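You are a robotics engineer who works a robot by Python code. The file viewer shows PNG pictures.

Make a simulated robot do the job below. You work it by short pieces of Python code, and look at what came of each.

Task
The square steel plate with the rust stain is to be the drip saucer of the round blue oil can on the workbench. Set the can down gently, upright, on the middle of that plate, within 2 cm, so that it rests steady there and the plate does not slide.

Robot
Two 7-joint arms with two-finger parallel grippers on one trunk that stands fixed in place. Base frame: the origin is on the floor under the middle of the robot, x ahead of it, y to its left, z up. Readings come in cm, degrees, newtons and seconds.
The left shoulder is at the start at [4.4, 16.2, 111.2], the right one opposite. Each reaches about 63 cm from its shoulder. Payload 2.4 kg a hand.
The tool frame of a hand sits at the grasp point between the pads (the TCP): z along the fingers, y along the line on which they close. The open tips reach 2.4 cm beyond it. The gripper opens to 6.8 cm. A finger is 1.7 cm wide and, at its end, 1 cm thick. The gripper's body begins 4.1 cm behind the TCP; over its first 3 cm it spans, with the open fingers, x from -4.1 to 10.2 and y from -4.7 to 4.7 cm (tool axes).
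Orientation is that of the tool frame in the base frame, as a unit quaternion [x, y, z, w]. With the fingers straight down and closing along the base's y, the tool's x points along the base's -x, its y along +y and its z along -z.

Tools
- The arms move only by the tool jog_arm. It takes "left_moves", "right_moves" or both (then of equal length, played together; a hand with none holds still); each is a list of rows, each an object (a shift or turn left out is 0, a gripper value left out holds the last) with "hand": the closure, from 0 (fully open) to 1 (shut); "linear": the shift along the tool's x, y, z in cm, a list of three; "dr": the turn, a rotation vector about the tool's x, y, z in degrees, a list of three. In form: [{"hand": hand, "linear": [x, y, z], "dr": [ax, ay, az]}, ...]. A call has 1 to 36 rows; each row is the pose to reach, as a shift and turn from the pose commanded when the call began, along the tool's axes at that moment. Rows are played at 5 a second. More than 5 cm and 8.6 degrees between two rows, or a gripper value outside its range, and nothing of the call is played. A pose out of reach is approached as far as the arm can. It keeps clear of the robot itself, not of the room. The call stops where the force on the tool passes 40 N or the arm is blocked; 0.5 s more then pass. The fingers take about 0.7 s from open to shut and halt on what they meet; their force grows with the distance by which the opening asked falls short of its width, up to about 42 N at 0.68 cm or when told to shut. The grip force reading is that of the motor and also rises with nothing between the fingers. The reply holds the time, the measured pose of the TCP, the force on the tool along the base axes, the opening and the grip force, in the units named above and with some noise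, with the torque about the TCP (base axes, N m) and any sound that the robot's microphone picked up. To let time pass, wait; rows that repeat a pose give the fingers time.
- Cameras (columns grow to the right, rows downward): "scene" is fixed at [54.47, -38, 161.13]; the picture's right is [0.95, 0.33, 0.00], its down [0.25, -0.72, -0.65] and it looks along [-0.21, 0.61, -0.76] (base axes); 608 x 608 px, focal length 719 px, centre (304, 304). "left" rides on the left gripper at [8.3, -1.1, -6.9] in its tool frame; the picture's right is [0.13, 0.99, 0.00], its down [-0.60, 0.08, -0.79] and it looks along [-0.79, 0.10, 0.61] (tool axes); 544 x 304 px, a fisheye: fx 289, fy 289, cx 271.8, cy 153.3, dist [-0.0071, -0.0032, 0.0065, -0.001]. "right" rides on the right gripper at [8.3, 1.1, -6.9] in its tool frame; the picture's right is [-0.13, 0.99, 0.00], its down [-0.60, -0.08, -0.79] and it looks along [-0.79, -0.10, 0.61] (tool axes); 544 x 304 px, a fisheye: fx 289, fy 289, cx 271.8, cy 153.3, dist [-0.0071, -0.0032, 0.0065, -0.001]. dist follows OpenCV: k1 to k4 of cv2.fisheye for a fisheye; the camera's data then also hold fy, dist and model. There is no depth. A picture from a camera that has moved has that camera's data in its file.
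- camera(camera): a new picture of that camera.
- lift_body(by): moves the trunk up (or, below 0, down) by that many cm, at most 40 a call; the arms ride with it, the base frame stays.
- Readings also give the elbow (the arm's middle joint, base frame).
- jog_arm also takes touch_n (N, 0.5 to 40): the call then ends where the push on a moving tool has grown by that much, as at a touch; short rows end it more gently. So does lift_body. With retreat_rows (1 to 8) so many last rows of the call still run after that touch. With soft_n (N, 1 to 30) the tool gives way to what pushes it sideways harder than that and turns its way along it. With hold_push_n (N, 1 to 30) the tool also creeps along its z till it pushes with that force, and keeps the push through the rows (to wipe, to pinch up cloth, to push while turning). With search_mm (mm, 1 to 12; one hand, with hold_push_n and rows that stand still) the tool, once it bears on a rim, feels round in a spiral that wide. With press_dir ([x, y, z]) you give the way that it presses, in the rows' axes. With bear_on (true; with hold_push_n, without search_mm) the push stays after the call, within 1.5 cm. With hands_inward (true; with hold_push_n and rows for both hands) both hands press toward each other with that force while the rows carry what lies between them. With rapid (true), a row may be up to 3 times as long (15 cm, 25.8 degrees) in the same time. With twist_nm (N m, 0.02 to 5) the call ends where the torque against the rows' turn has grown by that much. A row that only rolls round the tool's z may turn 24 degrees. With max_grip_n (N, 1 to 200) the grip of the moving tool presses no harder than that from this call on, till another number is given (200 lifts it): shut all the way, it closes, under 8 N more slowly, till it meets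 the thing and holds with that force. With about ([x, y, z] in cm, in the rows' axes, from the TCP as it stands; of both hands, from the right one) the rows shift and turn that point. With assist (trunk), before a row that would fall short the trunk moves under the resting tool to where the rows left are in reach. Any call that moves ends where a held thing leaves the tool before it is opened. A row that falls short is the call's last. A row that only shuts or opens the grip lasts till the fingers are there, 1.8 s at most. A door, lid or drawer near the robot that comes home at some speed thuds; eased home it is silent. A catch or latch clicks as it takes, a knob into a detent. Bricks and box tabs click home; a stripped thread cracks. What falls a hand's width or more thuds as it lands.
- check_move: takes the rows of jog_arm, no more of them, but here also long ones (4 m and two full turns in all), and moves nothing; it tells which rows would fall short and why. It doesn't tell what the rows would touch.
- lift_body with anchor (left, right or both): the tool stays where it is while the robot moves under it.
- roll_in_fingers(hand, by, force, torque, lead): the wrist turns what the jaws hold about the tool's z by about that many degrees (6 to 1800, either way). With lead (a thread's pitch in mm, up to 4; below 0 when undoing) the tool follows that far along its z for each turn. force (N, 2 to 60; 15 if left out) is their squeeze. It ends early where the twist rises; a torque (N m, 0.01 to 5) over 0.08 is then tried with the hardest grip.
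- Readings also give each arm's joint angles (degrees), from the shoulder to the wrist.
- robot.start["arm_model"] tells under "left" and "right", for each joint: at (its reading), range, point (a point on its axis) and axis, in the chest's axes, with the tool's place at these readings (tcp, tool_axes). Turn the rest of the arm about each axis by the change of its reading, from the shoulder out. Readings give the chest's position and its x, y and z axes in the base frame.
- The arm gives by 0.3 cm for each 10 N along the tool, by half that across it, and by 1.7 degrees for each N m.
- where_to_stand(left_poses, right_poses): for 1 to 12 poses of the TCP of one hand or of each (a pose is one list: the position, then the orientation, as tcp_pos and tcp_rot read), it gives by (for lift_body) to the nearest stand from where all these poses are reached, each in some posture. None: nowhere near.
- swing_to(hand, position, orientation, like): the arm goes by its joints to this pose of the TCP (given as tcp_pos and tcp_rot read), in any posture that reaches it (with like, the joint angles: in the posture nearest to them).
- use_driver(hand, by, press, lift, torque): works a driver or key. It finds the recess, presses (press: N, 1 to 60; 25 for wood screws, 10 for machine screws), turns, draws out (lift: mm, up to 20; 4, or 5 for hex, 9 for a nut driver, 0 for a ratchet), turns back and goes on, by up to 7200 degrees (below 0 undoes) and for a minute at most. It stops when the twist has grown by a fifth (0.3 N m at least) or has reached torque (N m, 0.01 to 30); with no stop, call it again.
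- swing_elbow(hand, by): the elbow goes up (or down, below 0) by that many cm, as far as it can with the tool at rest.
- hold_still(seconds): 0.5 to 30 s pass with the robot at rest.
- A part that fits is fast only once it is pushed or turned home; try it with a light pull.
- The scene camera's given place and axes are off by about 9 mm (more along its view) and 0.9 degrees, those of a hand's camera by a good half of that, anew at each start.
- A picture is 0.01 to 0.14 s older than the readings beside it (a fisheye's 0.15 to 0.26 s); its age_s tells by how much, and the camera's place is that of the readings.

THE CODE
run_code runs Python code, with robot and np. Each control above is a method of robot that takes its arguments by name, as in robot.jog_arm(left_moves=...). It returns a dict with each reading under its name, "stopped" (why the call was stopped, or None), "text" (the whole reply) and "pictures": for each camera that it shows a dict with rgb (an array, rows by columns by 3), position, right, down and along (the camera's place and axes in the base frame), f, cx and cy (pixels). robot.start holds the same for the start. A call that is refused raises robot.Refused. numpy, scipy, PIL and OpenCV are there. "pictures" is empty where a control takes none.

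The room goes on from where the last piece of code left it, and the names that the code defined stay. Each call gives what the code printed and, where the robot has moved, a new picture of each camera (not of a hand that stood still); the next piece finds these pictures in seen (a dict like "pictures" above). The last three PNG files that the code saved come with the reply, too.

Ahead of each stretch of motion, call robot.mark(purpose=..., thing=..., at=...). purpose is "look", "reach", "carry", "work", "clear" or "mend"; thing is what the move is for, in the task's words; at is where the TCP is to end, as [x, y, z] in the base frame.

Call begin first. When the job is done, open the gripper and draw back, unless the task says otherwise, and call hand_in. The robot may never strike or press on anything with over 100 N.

Request:
begin()

```text
The code runs in /workdir/runs/start0.
t: 0.0
left_tcp_pos: [31.54, 23.91, 119.32]
left_tcp_rot: [0.0, 1.0, -0.001, 0.0]
left_wrist_force: [0.9, 0.9, -0.6]
left_ft_torque: [-0.01, -0.01, -0.04]
left_gripper_width: 6.8
left_grip_force: 0.0
left_joint angles: [154.5, 51.1, -113.6, 86.9, -55.4, 115.4, -144.0]
left_elbow: [14.33, 32.95, 125.18]
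right_tcp_pos: [37.22, -6.42, 123.54]
right_tcp_rot: [0.0, 1.0, 0.0, 0.0]
right_wrist_force: [0.3, -0.7, 0.3]
right_ft_torque: [0.01, 0.02, 0.01]
right_gripper_width: 6.81
right_grip_force: 0.1
right_joint angles: [146.4, 7.6, -113.2, 45.7, -43.5, 114.9, -141.9]
right_elbow: [20.52, -17.0, 129.16]
trunk travel left (down, up): [-32.7, 52.3]
chest position: [2.93, 0.14, 111.34]
chest axes: [[0.9947, -0.0003, -0.1033], [0.0002, 1.0, -0.0013], [0.1033, 0.0013, 0.9946]]
at 0 s; pictures: scene, right, left
```

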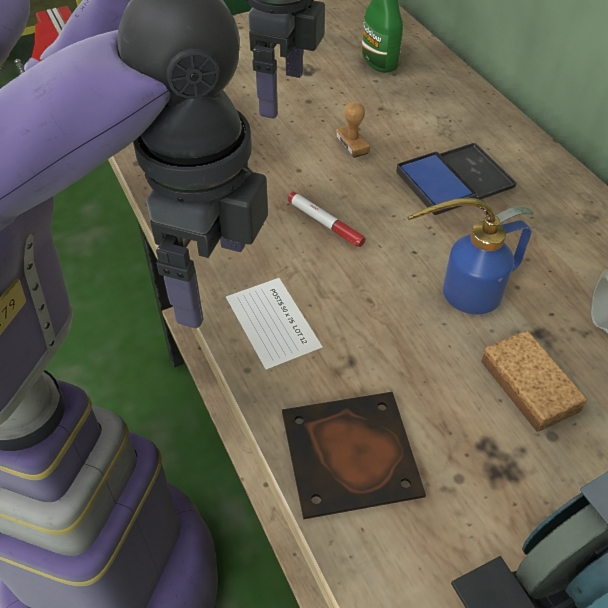

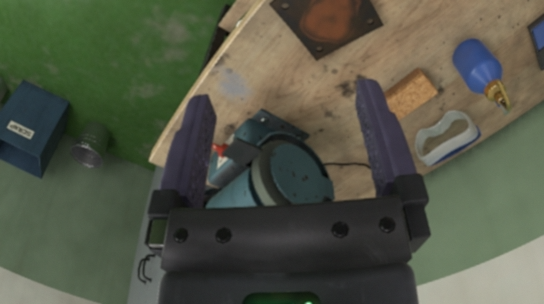

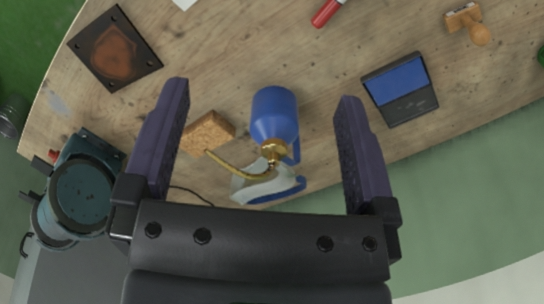

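```python
from PIL import Image
import cv2
S=robot.start
print(S.keys())
for k,p in S['pictures'].items():
    print(k,{a:(b if a!='rgb' else b.shape) for a,b in p.items()})
print(S['arm_model'])
P0=S['pictures']
Image.fromarray(P0['scene']['rgb']).crop((380,160,600,380)).resize((1100,1100),Image.LANCZOS).save('a.png')
Image.fromarray(P0['left']['rgb']).resize((1632,912),Image.LANCZOS).save('b.png')
Image.fromarray(P0['right']['rgb']).resize((1632,912),Image.LANCZOS).save('c.png')
```

```text
dict_keys(['stopped', 'text', 't', 'left_tcp_pos', 'left_tcp_rot', 'left_wrist_force', 'left_ft_torque', 'left_gripper_width', 'left_grip_force', 'left_joint angles', 'left_elbow', 'right_tcp_pos', 'right_tcp_rot', 'right_wrist_force', 'right_ft_torque', 'right_gripper_width', 'right_grip_force', 'right_joint angles', 'right_elbow', 'trunk travel left (down, up)', 'chest position', 'chest axes', 'pictures', 'arm_model'])
scene {'position': array([ 54.47, -38.  , 161.13]), 'right': array([0.9451, 0.3267, 0.    ]), 'down': array([ 0.2487, -0.7194, -0.6486]), 'along': array([-0.2119,  0.613 , -0.7612]), 'f': 719.1, 'cx': 304.0, 'cy': 304.0, 'age_s': 0.027, 'rgb': (608, 608, 3)}
right {'position': array([ 28.95,  -5.28, 130.42]), 'right': array([ 0.1294,  0.9916, -0.0022]), 'down': array([ 0.603 , -0.0769,  0.794 ]), 'along': array([ 0.7871, -0.1041, -0.6079]), 'f': 289.0, 'cx': 271.8, 'cy': 153.3, 'fy': 289.0, 'dist': array([-0.0071, -0.0032,  0.0065, -0.001 ]), 'model': 'fisheye', 'age_s': 0.185, 'rgb': (304, 544, 3)}
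left {'position': array([ 23.18,  22.96, 126.14]), 'right': array([-0.1294,  0.9916, -0.0018]), 'down': array([0.6051, 0.0804, 0.7921]), 'along': array([ 0.7855,  0.1015, -0.6104]), 'f': 289.0, 'cx': 271.8, 'cy': 153.3, 'fy': 289.0, 'dist': array([-0.0071, -0.0032,  0.0065, -0.001 ]), 'model': 'fisheye', 'age_s': 0.221, 'rgb': (304, 544, 3)}
{'left': {'at': [154.48, 51.13, -113.64, 86.87, -55.42, 115.39, -143.96], 'range': [[-66.0, 170.0], [-23.0, 147.0], [-147.0, 147.0], [2.0, 144.0], [-164.0, 164.0], [-115.0, 115.0], [-172.0, 172.0]], 'point': [[1.48, 9.96, 0.01], [1.48, 16.08, 0.02], [3.4, 21.66, 4.1], [9.63, 33.18, 14.86], [15.04, 31.53, 19.84], [25.26, 23.54, 27.4], [25.85, 23.55, 21.93]], 'axis': [[0.0001, -1.0, -0.0013], [-0.9045, -0.0007, 0.4266], [-0.2676, -0.7778, -0.5686], [0.6953, 0.2527, -0.6728], [-0.6806, 0.5321, -0.5036], [0.5847, 0.8087, 0.0643], [-0.1069, -0.0017, 0.9943]], 'slides': [False, False, False, False, False, False, False], 'tcp': [27.03, 23.57, 10.89], 'tool_axes': [[-0.9943, -0.0002, -0.107], [-0.0003, 1.0, 0.0017], [0.1069, 0.0017, -0.9943]]}, 'right': {'at': [146.41, 7.57, -113.22, 45.65, -43.54, 114.94, -141.86], 'range': [[-66.0, 170.0], [-23.0, 147.0], [-147.0, 147.0], [2.0, 144.0], [-164.0, 164.0], [-115.0, 115.0], [-172.0, 172.0]], 'point': [[1.48, -10.26, -0.02], [1.48, -16.37, -0.03], [5.39, -17.32, 5.92], [15.55, -17.16, 19.48], [20.53, -15.13, 24.76], [30.5, -6.74, 32.22], [31.09, -6.73, 26.75]], 'axis': [[0.0001, -1.0, -0.0013], [0.8356, 0.0008, -0.5494], [0.5446, -0.1328, 0.8281], [-0.7394, 0.39, 0.5488], [0.6638, 0.5587, 0.4972], [-0.6136, 0.7869, -0.065], [0.1078, 0.0019, -0.9942]], 'slides': [False, False, False, False, False, False, False], 'tcp': [32.29, -6.71, 15.72], 'tool_axes': [[-0.9942, 0.0006, -0.1078], [0.0004, 1.0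, 0.002], [0.1078, 0.0019, -0.9942]]}}
at 0 s; pictures: a.png, b.png, c.png
```

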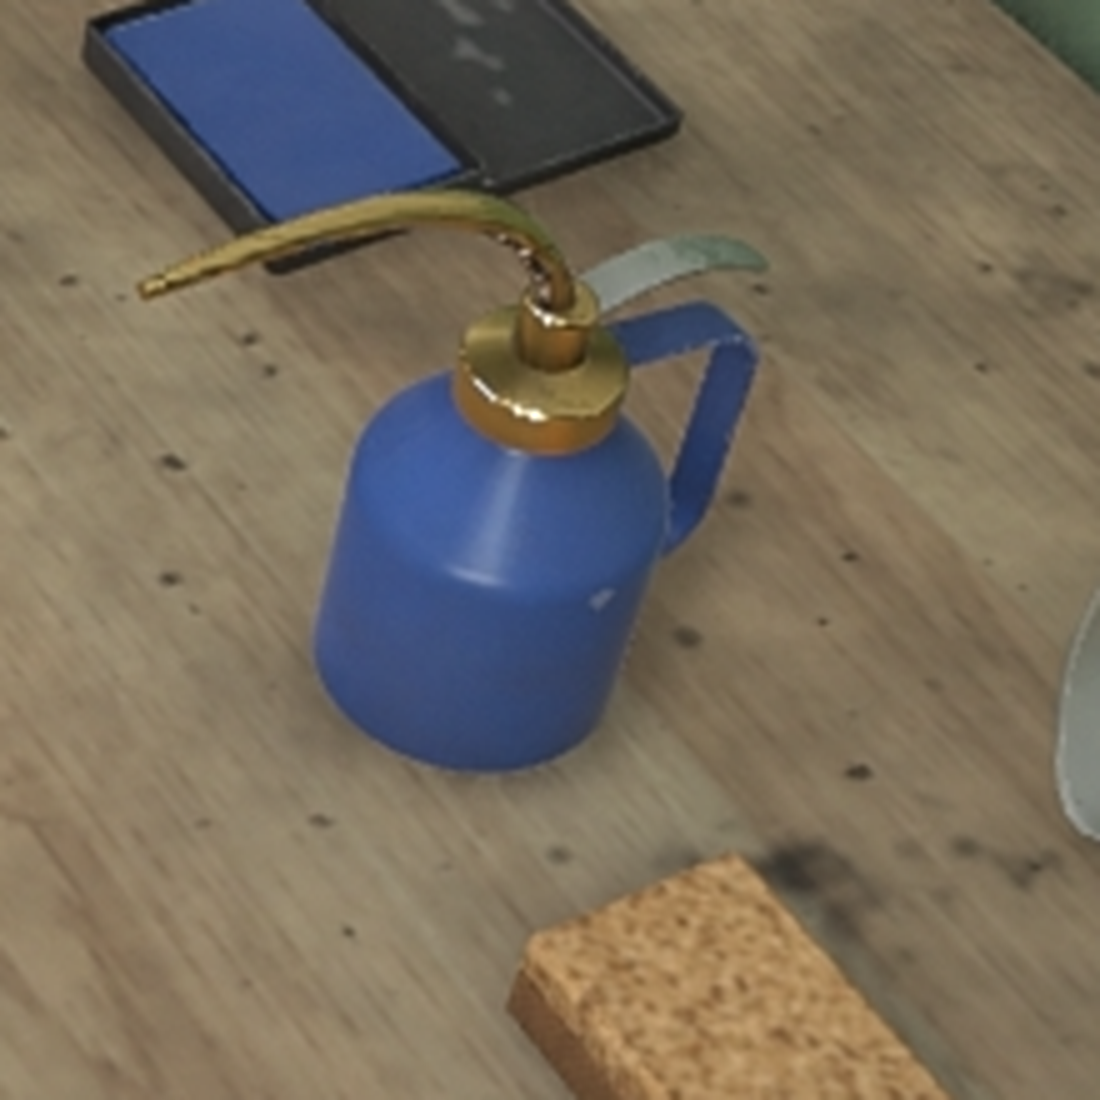

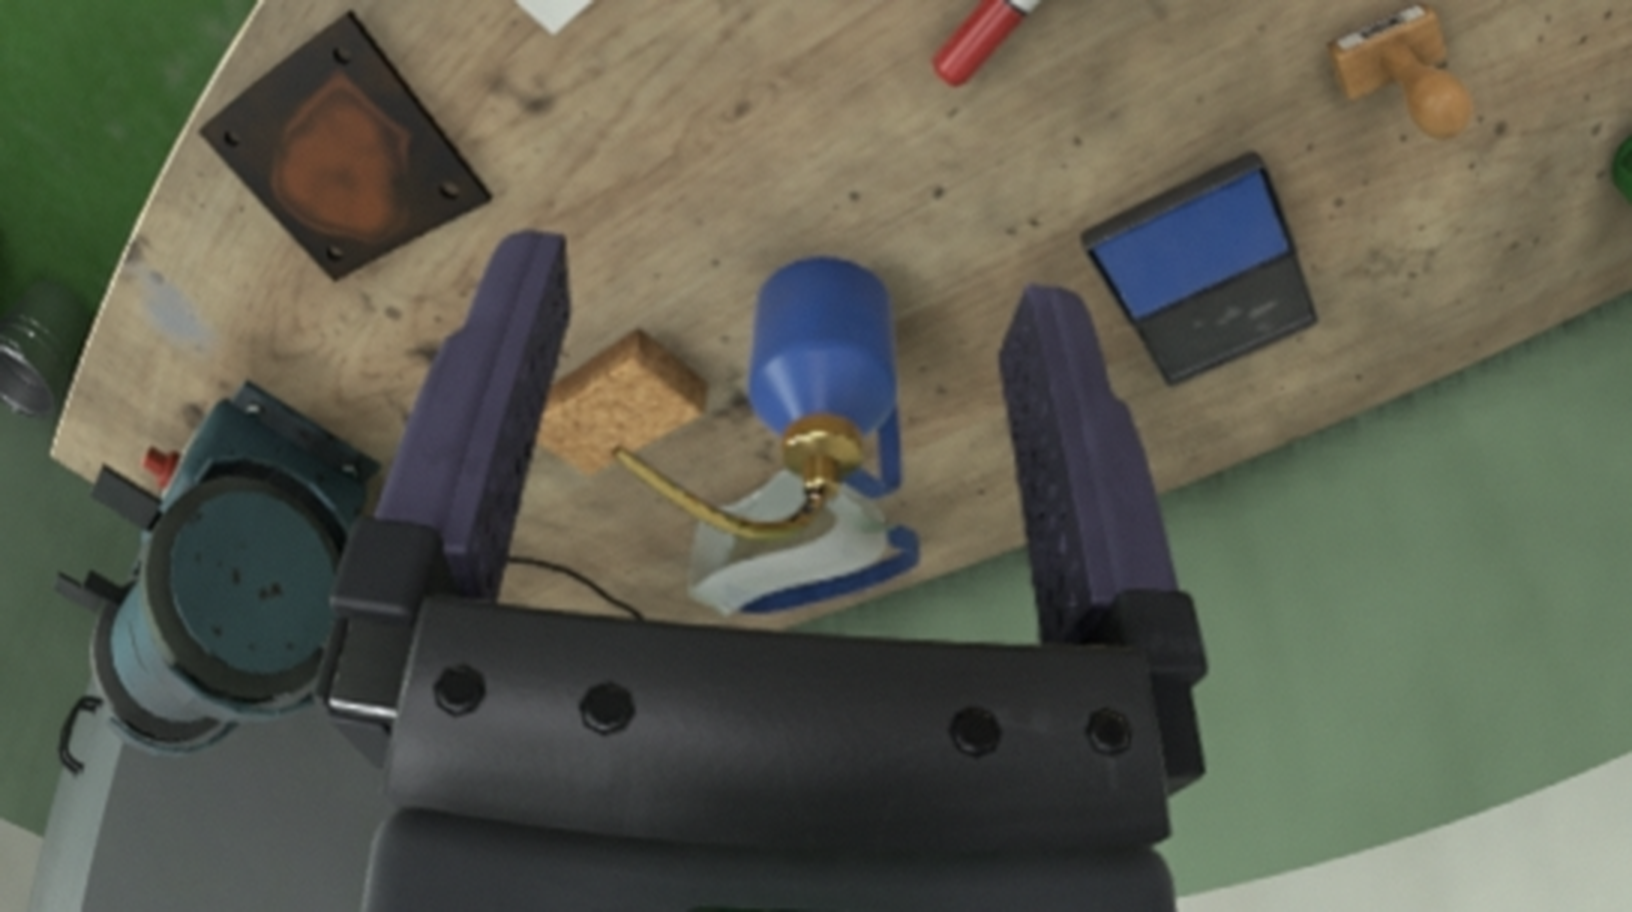

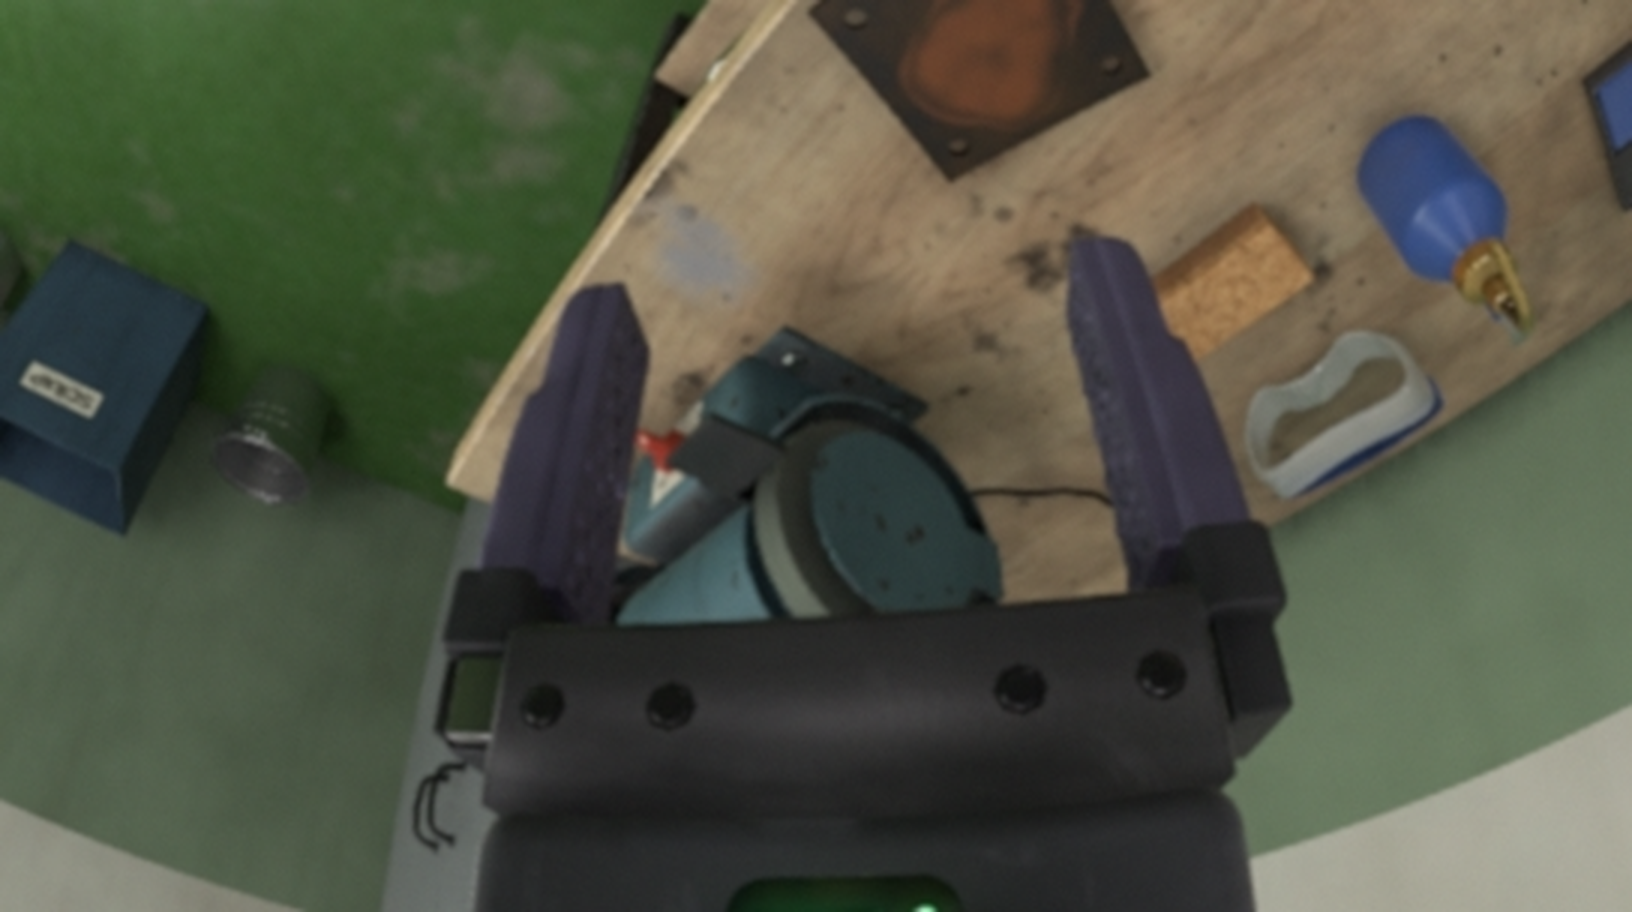

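```python
from scipy.spatial.transform import Rotation as Rot
from scipy.optimize import least_squares
from PIL import ImageDraw
def camR(p): return np.stack([p['right'],p['down'],p['along']],1)
def ray_c(p,u,v):
    x=(u-p['cx'])/p['f']; y=(v-p['cy'])/p.get('fy',p['f'])
    if p.get('model')=='fisheye':
        td=np.hypot(x,y); th=td; k=p['dist']
        for _ in range(20):
            th=td/(1+k[0]*th**2+k[1]*th**4+k[2]*th**6+k[3]*th**8)
        s=np.sin(th)/max(td,1e-9)
        return np.array([x*s,y*s,np.cos(th)])
    d=np.array([x,y,1.]); return d/np.linalg.norm(d)
def ray(p,u,v):
    d=camR(p)@ray_c(p,u,v); return np.array(p['position'],float), d/np.linalg.norm(d)
def proj(p,X):
    X=np.asarray(X,float)
    c=(X-p['position'])@camR(p)
    if p.get('model')=='fisheye':
        r=np.hypot(c[...,0],c[...,1]); th=np.arctan2(r,c[...,2]); k=p['dist']
        td=th*(1+k[0]*th**2+k[1]*th**4+k[2]*th**6+k[3]*th**8)
        return np.stack([p['cx']+p['f']*td*c[...,0]/r,p['cy']+p['fy']*td*c[...,1]/r],-1)
    return np.stack([p['cx']+p['f']*c[...,0]/c[...,2],p['cy']+p['f']*c[...,1]/c[...,2]],-1)
def tri(obs):
    A=np.zeros((3,3));b=np.zeros(3);L=[]
    for p,(u,v) in obs:
        o,d=ray(p,u,v);M=np.eye(3)-np.outer(d,d);A+=M;b+=M@o;L.append((o,M))
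    X=np.linalg.solve(A,b)
    return X,[round(float(np.linalg.norm(M@(X-o))),2) for o,M in L]
def onz(p,u,v,z):
    o,d=ray(p,u,v); return o+d*(z-o[2])/d[2]
def zoom(p,box,s,name,pts=None,grid=10):
    x0,y0,x1,y1=box
    im=Image.fromarray(p['rgb']).crop(box).resize(((x1-x0)*s,(y1-y0)*s),Image.BICUBIC)
    d=ImageDraw.Draw(im)
    if grid:
        for x in range(-(-x0//grid)*grid,x1,grid):
            X=(x-x0+.5)*s; d.line([X,0,X,8],fill='yellow'); d.text((X+2,8),str(x),fill='yellow')
        for y in range(-(-y0//grid)*grid,y1,grid):
            Y=(y-y0+.5)*s; d.line([0,Y,8,Y],fill='yellow'); d.text((10,Y-5),str(y),fill='yellow')
    if pts is not None:
        for u,v in pts:
            X=(u-x0+.5)*s;Y=(v-y0+.5)*s; d.ellipse([X-1.5,Y-1.5,X+1.5,Y+1.5],fill='red')
    im.save(name)
zoom(P0['scene'],(270,380,440,530),6,'a.png')
zoom(P0['left'],(55,0,175,105),9,'b.png')
zoom(P0['right'],(260,0,400,105),8,'c.png')
```

```text
at 0 s; pictures: a.png, b.png, c.png
```

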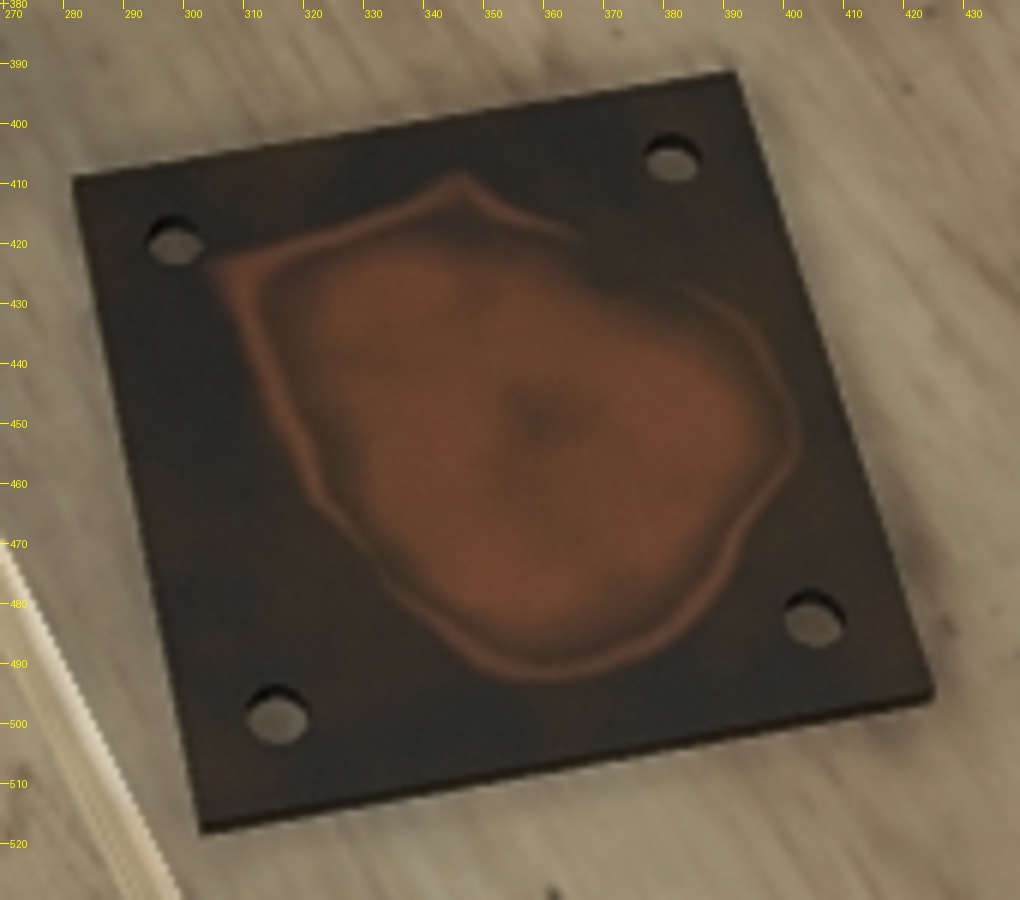

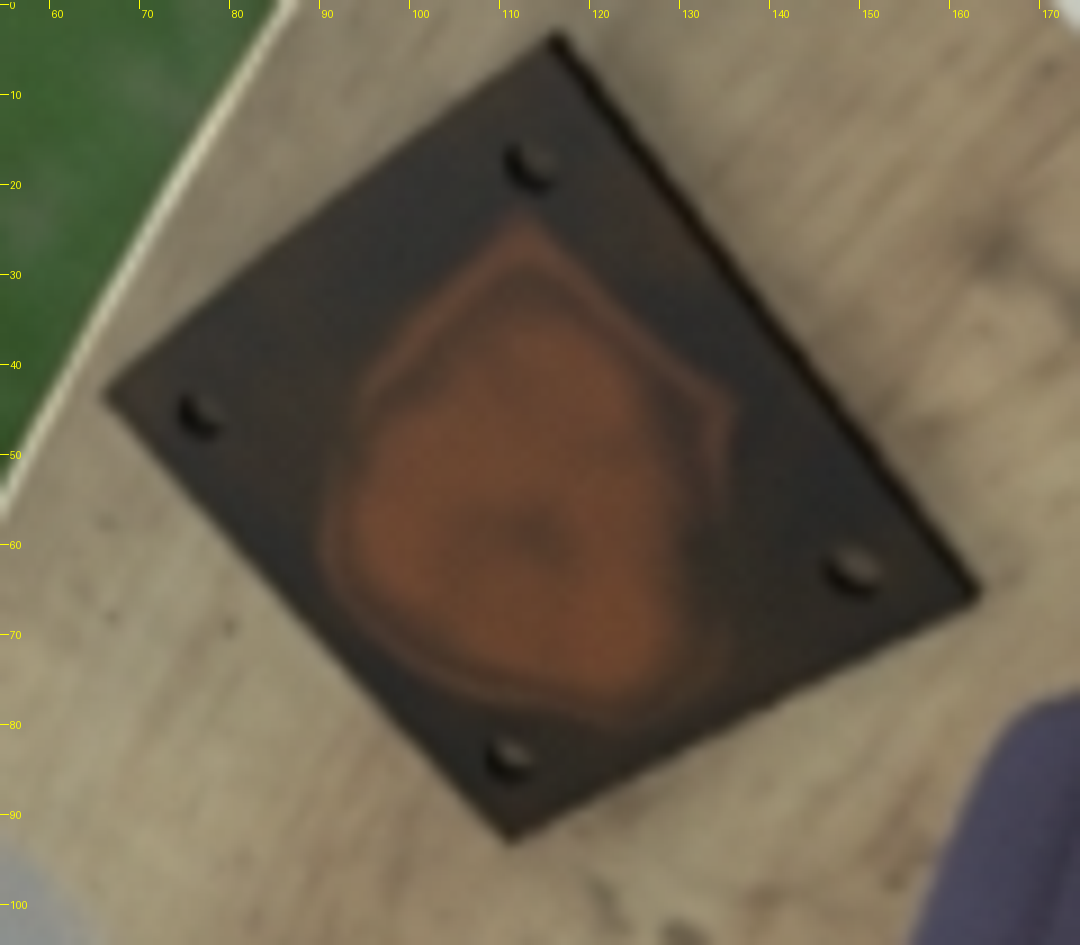

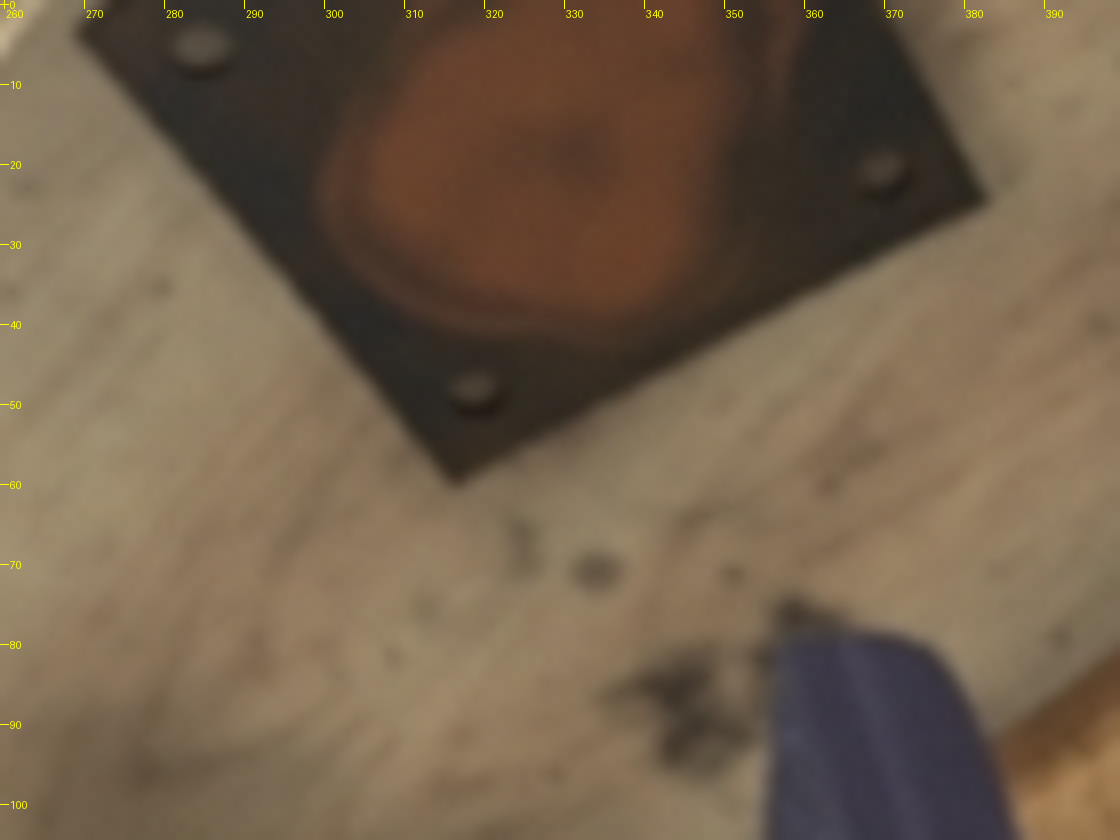

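```python
sc,le,ri=P0['scene'],P0['left'],P0['right']
C={'A':{'scene':(281.7,408.8),'left':(115.9,3.6)},
'B':{'scene':(392.2,391.2),'left':(162.8,66.2),'right':(383.2,24.9)},
'C':{'scene':(425.3,494.2),'left':(111.3,93.6),'right':(316.6,60.5)},
'D':{'scene':(302.8,516.7),'left':(65.8,43.5),'right':(268.9,4.0)}}
for k,o in C.items():
    print(k,tri([(P0[c],uv) for c,uv in o.items()]))
    if 'right' in o: print('  LR',tri([(P0[c],o[c]) for c in ('left','right')]))
zoom(sc,(395,180,555,330),7,'a.png')
zoom(le,(190,75,320,210),8,'b.png')
zoom(ri,(430,25,544,130),9,'c.png')
```

```text
A (array([37.98501538,  3.23117676, 90.72039074]), [0.45, 0.45])
B (array([49.33602539,  9.25281854, 91.04336335]), [0.36, 0.35, 0.59])
  LR (array([50.01075777,  9.27560326, 90.25653526]), [0.34, 0.34])
C (array([55.80617101, -1.6312545 , 90.65832351]), [0.41, 0.27, 0.55])
  LR (array([56.23730332, -1.60586296, 90.37492226]), [0.36, 0.36])
D (array([44.79653502, -8.03226789, 90.59393682]), [0.78, 0.35, 0.72])
  LR (array([45.41383389, -8.06068967, 90.06602236]), [0.35, 0.35])
at 0 s; pictures: a.png, b.png, c.png
```

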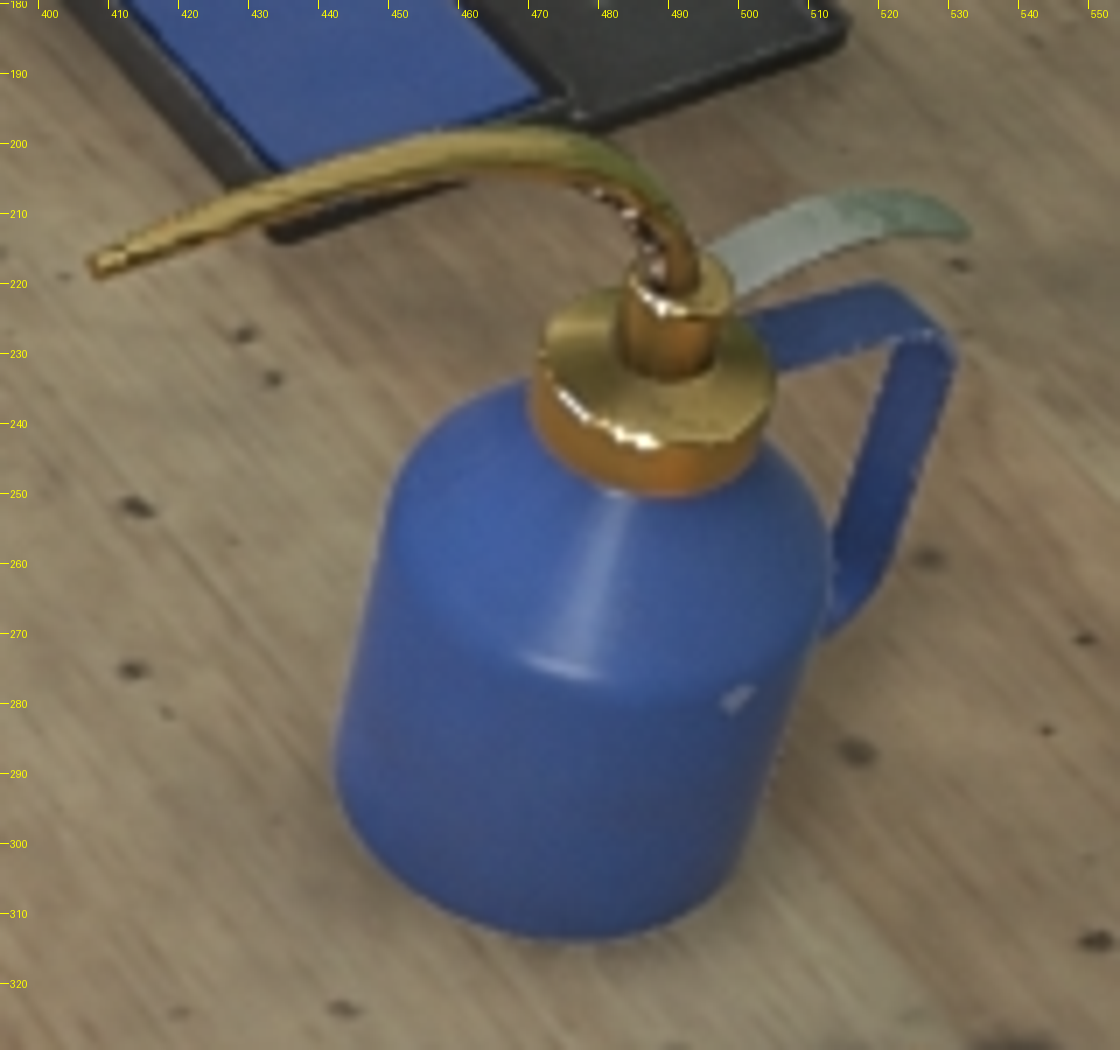

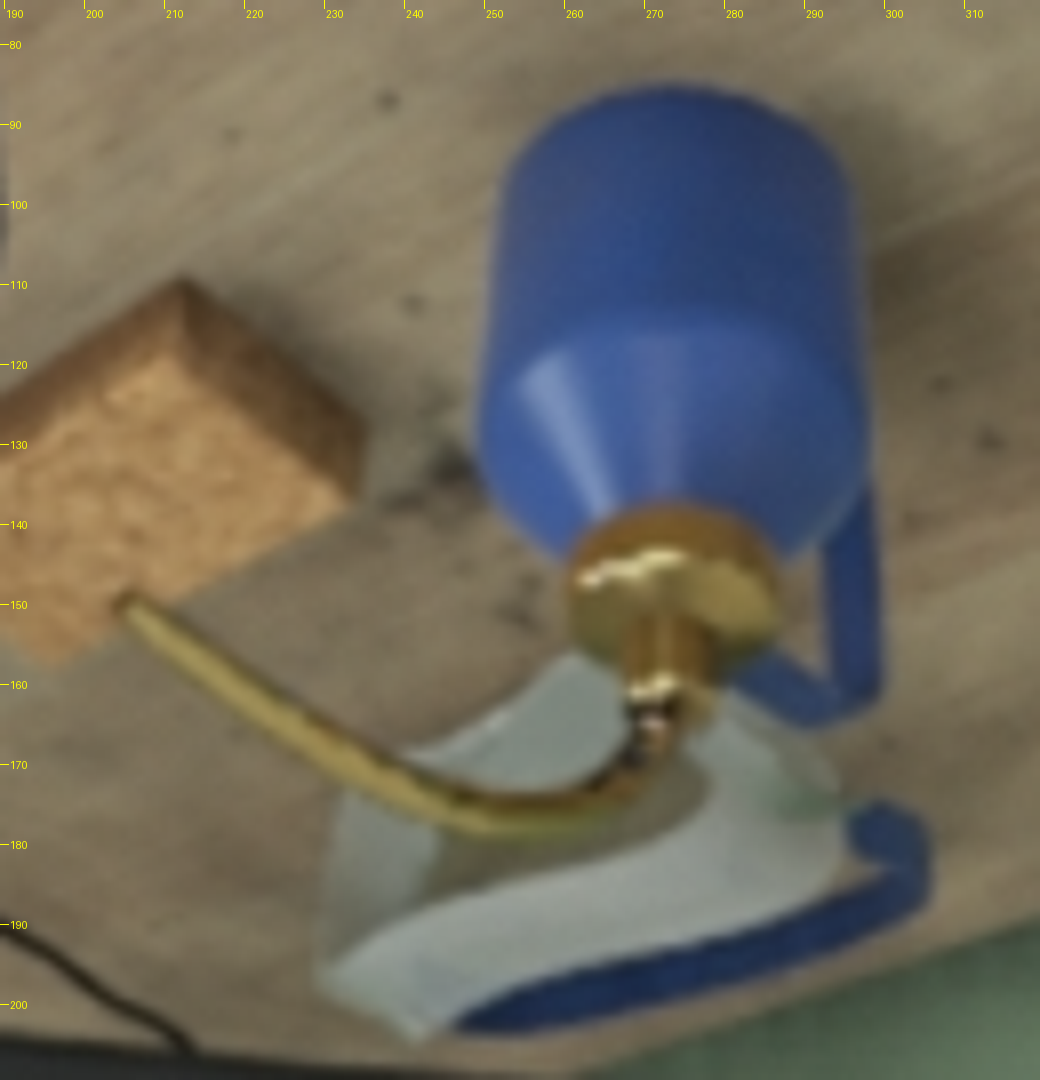

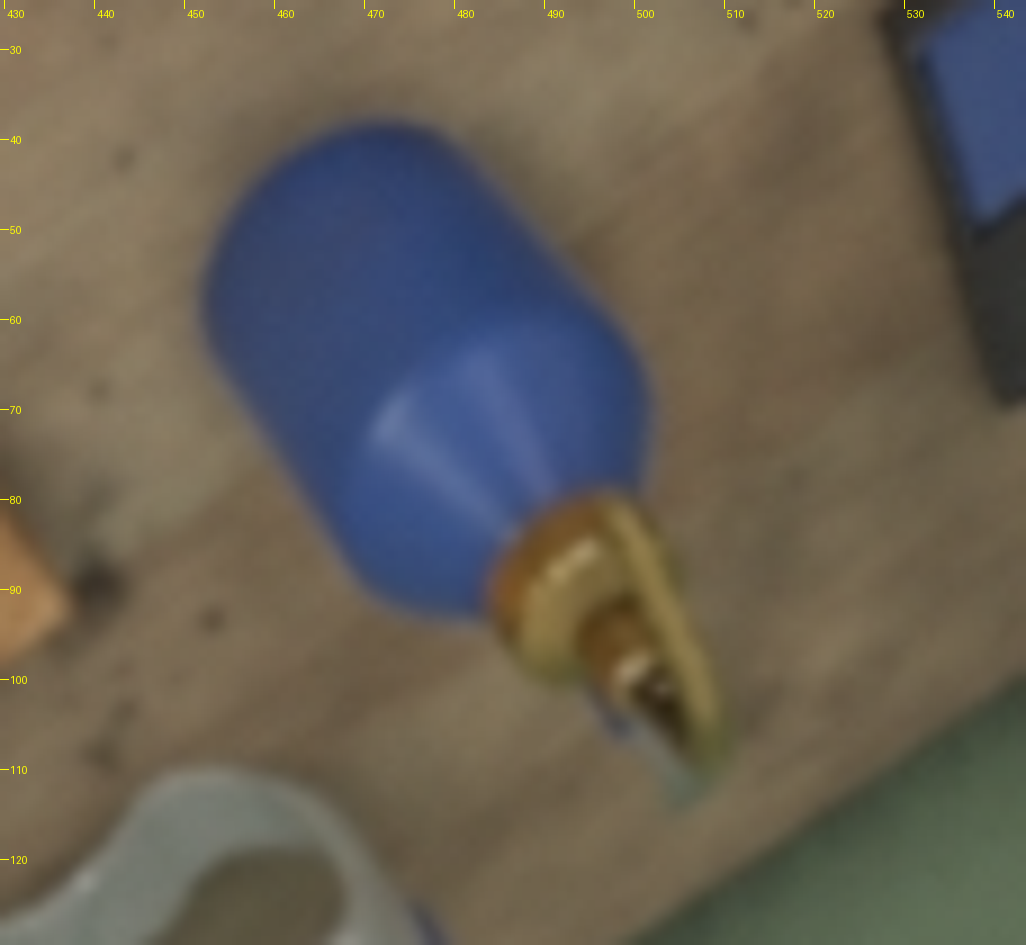

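```python
def ortho(p,z,x0=25,x1=85,y0=-25,y1=55,res=0.1):
    xs=np.arange(x1,x0,-res); ys=np.arange(y1,y0,-res)
    G=np.stack(list(np.meshgrid(xs,ys,indexing='ij'))+[np.full((len(xs),len(ys)),z)],-1)
    uv=proj(p,G).astype(np.float32)
    return cv2.remap(p['rgb'],uv[...,0],uv[...,1],cv2.INTER_CUBIC),G
# average several frames (no motion)
def avgpic(c,n=5):
    ps=[robot.camera(camera=c)['pictures'][c] for _ in range(n)]
    p=dict(ps[0]); p['rgb']=np.mean([q['rgb'].astype(float) for q in ps],0).round().astype(np.uint8)
    for k in ('position','right','down','along'): p[k]=np.mean([q[k] for q in ps],0)
    return p
PA={c:avgpic(c) for c in ('scene','left','right')}
for c,n in zip(('scene','left','right'),'abc'):
    print(c,{k:PA[c][k] for k in ('position','right','down','along')})
    o,G=ortho(PA[c],90.3)
    Image.fromarray(o).resize((1200,900),Image.BICUBIC).save(n+'.png')
```

```text
scene {'position': array([ 54.47, -38.  , 161.13]), 'right': array([0.9451, 0.3267, 0.    ]), 'down': array([ 0.2487, -0.7194, -0.6486]), 'along': array([-0.2119,  0.613 , -0.7612])}
left {'position': array([ 23.18,  22.96, 126.14]), 'right': array([-0.1294,  0.9916, -0.0018]), 'down': array([0.6051, 0.0804, 0.7921]), 'along': array([ 0.7855,  0.1015, -0.6104])}
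right {'position': array([ 28.95,  -5.28, 130.42]), 'right': array([ 0.1294,  0.9916, -0.0022]), 'down': array([ 0.603 , -0.0769,  0.794 ]), 'along': array([ 0.7871, -0.1041, -0.6079])}
at 0 s; pictures: a.png, b.png, c.png
```

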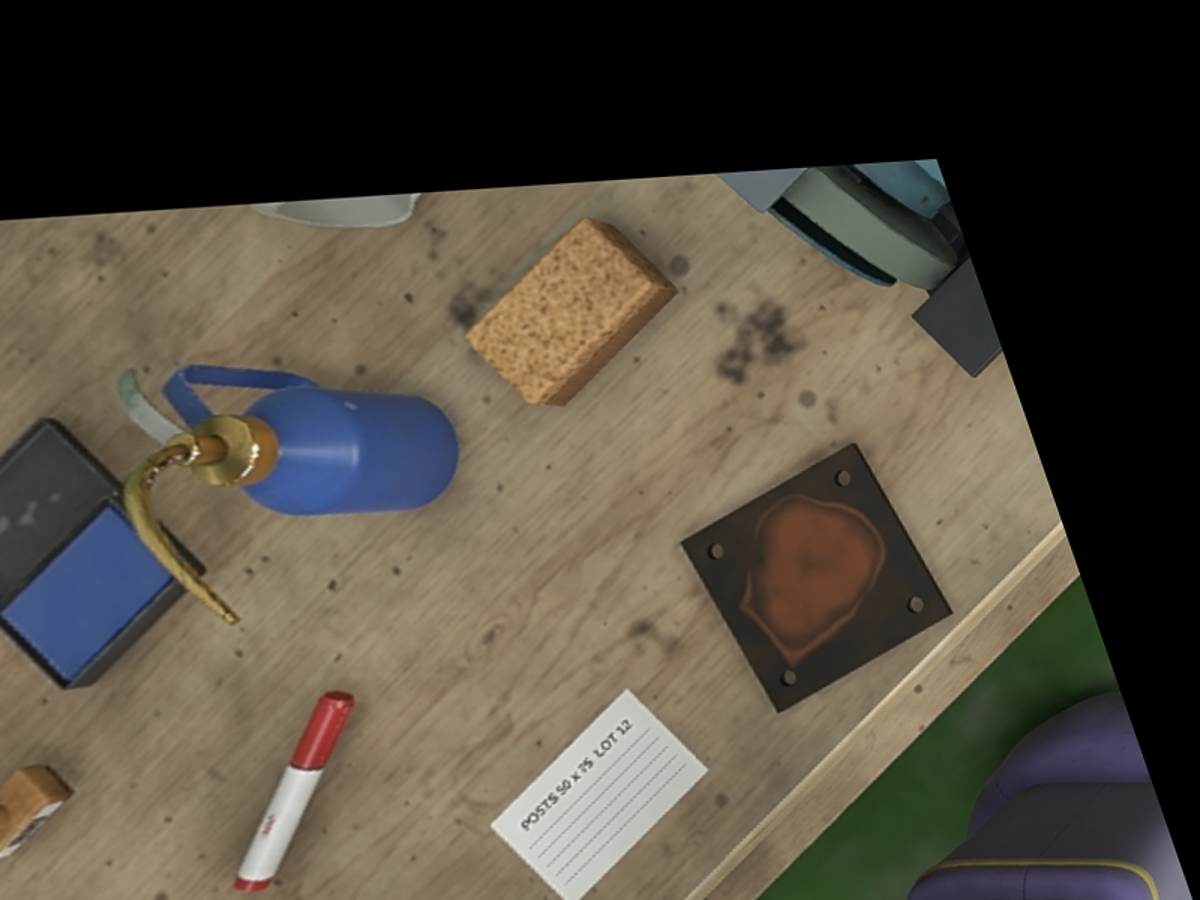

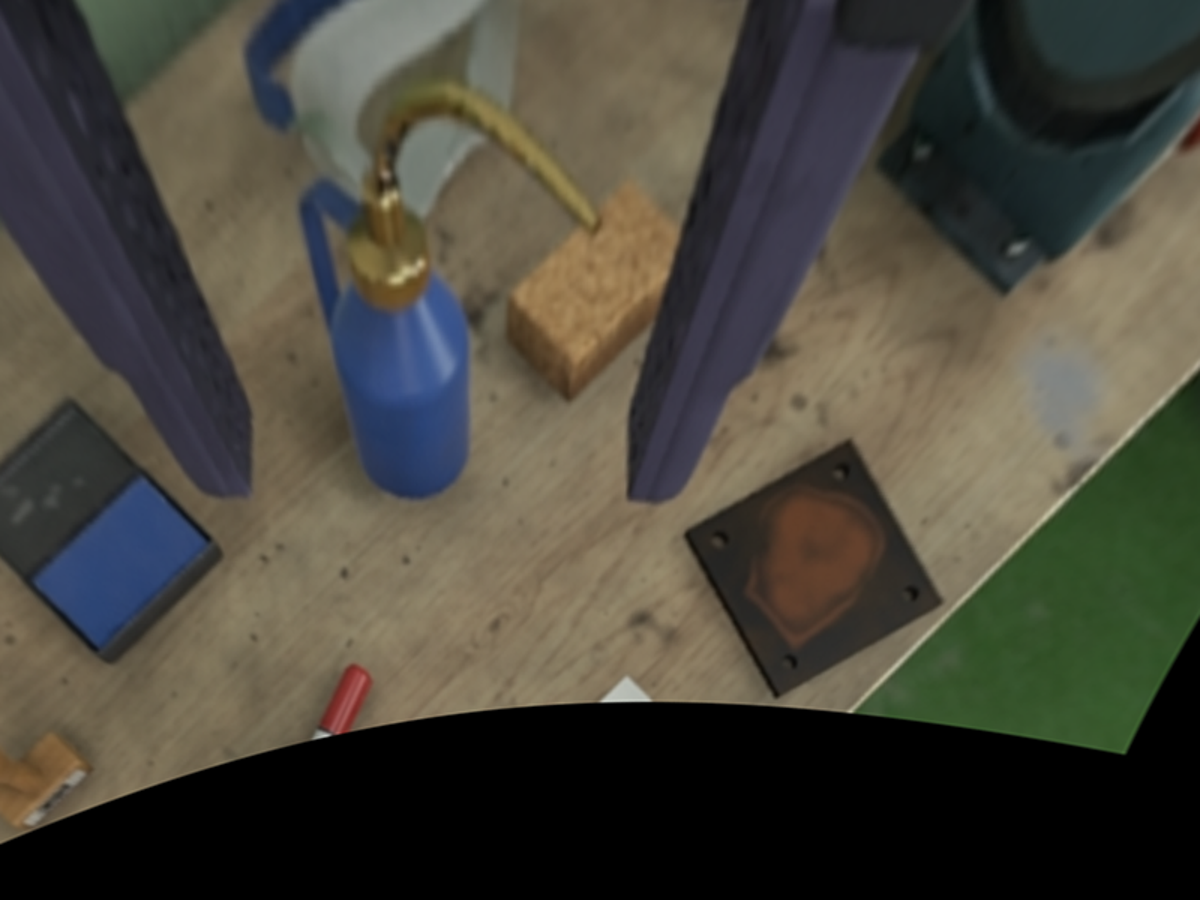

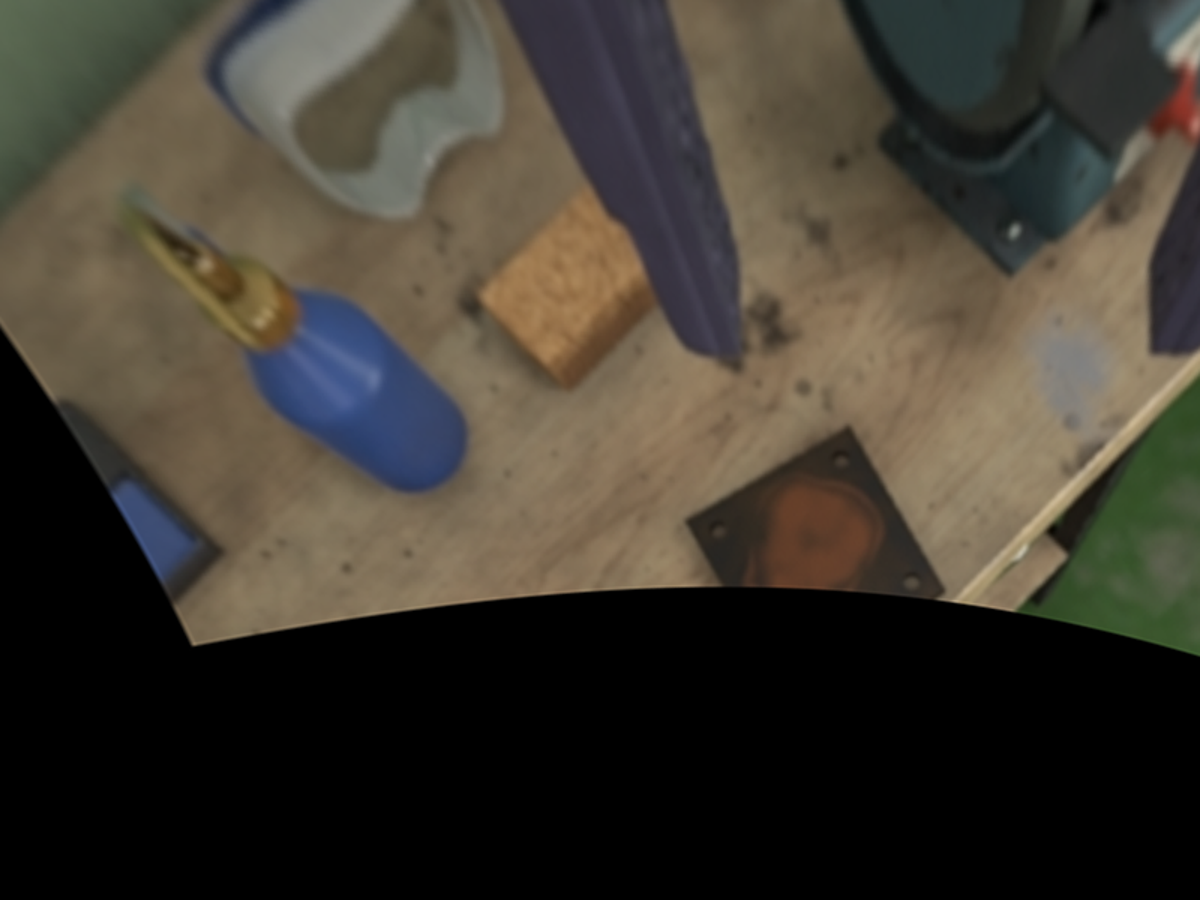

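```python
O={c:ortho(PA[c],90.3) for c in PA}
def hp(im):
    g=cv2.cvtColor(im,cv2.COLOR_RGB2GRAY).astype(np.float32)
    return cv2.GaussianBlur(g,(0,0),1.3)-cv2.GaussianBlur(g,(0,0),8)
H={c:hp(O[c][0]) for c in O}
G=O['scene'][1]
seeds=[{'scene':(332,584),'left':(344,573),'right':(346,567)},
{'scene':(396,571),'left':(406,560),'right':(408,553)},
{'scene':(256,565),'left':(270,553),'right':(273,549)},
{'scene':(807,399),'left':(799,402),'right':(802,386)},
{'scene':(641,629),'left':(640,619)},
{'scene':(490,635),'left':(495,624)},
{'scene':(408,297),'right':(418,289)},
{'scene':(500,488),'right':(508,472),'left':(507,482)},
{'scene':(548,467),'right':(554,453),'left':(552,462)},
{'scene':(238,655),'left':(254,641)},
{'scene':(940,522),'left':(925,520),'right':(935,503)},
{'scene':(785,335),'right':(783,322)},
{'left':(1062,440),'right':(1071,421)},
{'left':(1060,380),'right':(1069,361)},
{'scene':(435,245),'right':(443,240)},
]
def o2w(X,Y): return np.array([85-Y*0.1,55-X*0.1,90.3])
TP=[]
for s in seeds:
    ks=list(s); r=ks[0]; X,Y=[int(round(a/1.5)) for a in s[r]]
    w=13
    T=H[r][Y-w:Y+w+1,X-w:X+w+1]
    o={r:proj(PA[r],o2w(X,Y))}; sco=[]
    for c in ks[1:]:
        X2,Y2=[int(round(a/1.5)) for a in s[c]]; m=5
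        M=cv2.matchTemplate(H[c][Y2-w-m:Y2+w+m+1,X2-w-m:X2+w+m+1],T,cv2.TM_CCOEFF_NORMED)
        M2=cv2.resize(M,None,fx=10,fy=10,interpolation=cv2.INTER_CUBIC)
        j,i=np.unravel_index(M2.argmax(),M2.shape)
        dx,dy=(i+.5)/10-.5-m,(j+.5)/10-.5-m
        sco.append((c,round(float(M.max()),2),round(dx,1),round(dy,1)))
        if M.max()>0.65: o[c]=proj(PA[c],o2w(X2+dx,Y2+dy))
    print(sco)
    if len(o)>1: TP.append(o)
zoom(PA['scene'],(130,0,340,340),4,'a.png')
zoom(PA['left'],(100,60,420,260),4,'b.png')
zoom(PA['right'],(130,60,450,260),4,'c.png')
```

```text
[('left', 0.99, np.float64(-0.2), np.float64(-1.2)), ('right', 0.94, np.float64(-0.5), np.float64(-0.7))]
[('left', 0.96, np.float64(-0.5), np.float64(0.8)), ('right', 0.93, np.float64(-0.3), np.float64(0.5))]
[('left', 0.98, np.float64(0.8), np.float64(-0.3)), ('right', 0.95, np.float64(0.2), np.float64(-0.3))]
[('left', 0.98, np.float64(-0.8), np.float64(0.3)), ('right', 0.98, np.float64(0.3), np.float64(1.5))]
[('left', 0.99, np.float64(-0.5), np.float64(-0.5))]
[('left', 0.99, np.float64(0.5), np.float64(-0.8))]
[('right', 0.93, np.float64(-1.2), np.float64(-0.2))]
[('right', 0.92, np.float64(-0.8), np.float64(0.5)), ('left', 0.96, np.float64(-1.3), np.float64(0.5))]
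[('right', 0.92, np.float64(-0.5), np.float64(0.0)), ('left', 0.92, np.float64(-0.5), np.float64(0.5))]
[('left', 0.97, np.float64(-0.3), np.float64(-0.5))]
[('left', 0.9, np.float64(1.2), np.float64(-0.8)), ('right', 0.97, np.float64(-1.5), np.float64(2.2))]
[('right', 0.98, np.float64(-1.3), np.float64(1.7))]
[('right', 0.99, np.float64(0.2), np.float64(-0.5))]
[('right', 0.89, np.float64(-0.2), np.float64(-1.2))]
[('right', 0.93, np.float64(0.3), np.float64(-0.8))]
at 0 s; pictures: a.png, b.png, c.png
```

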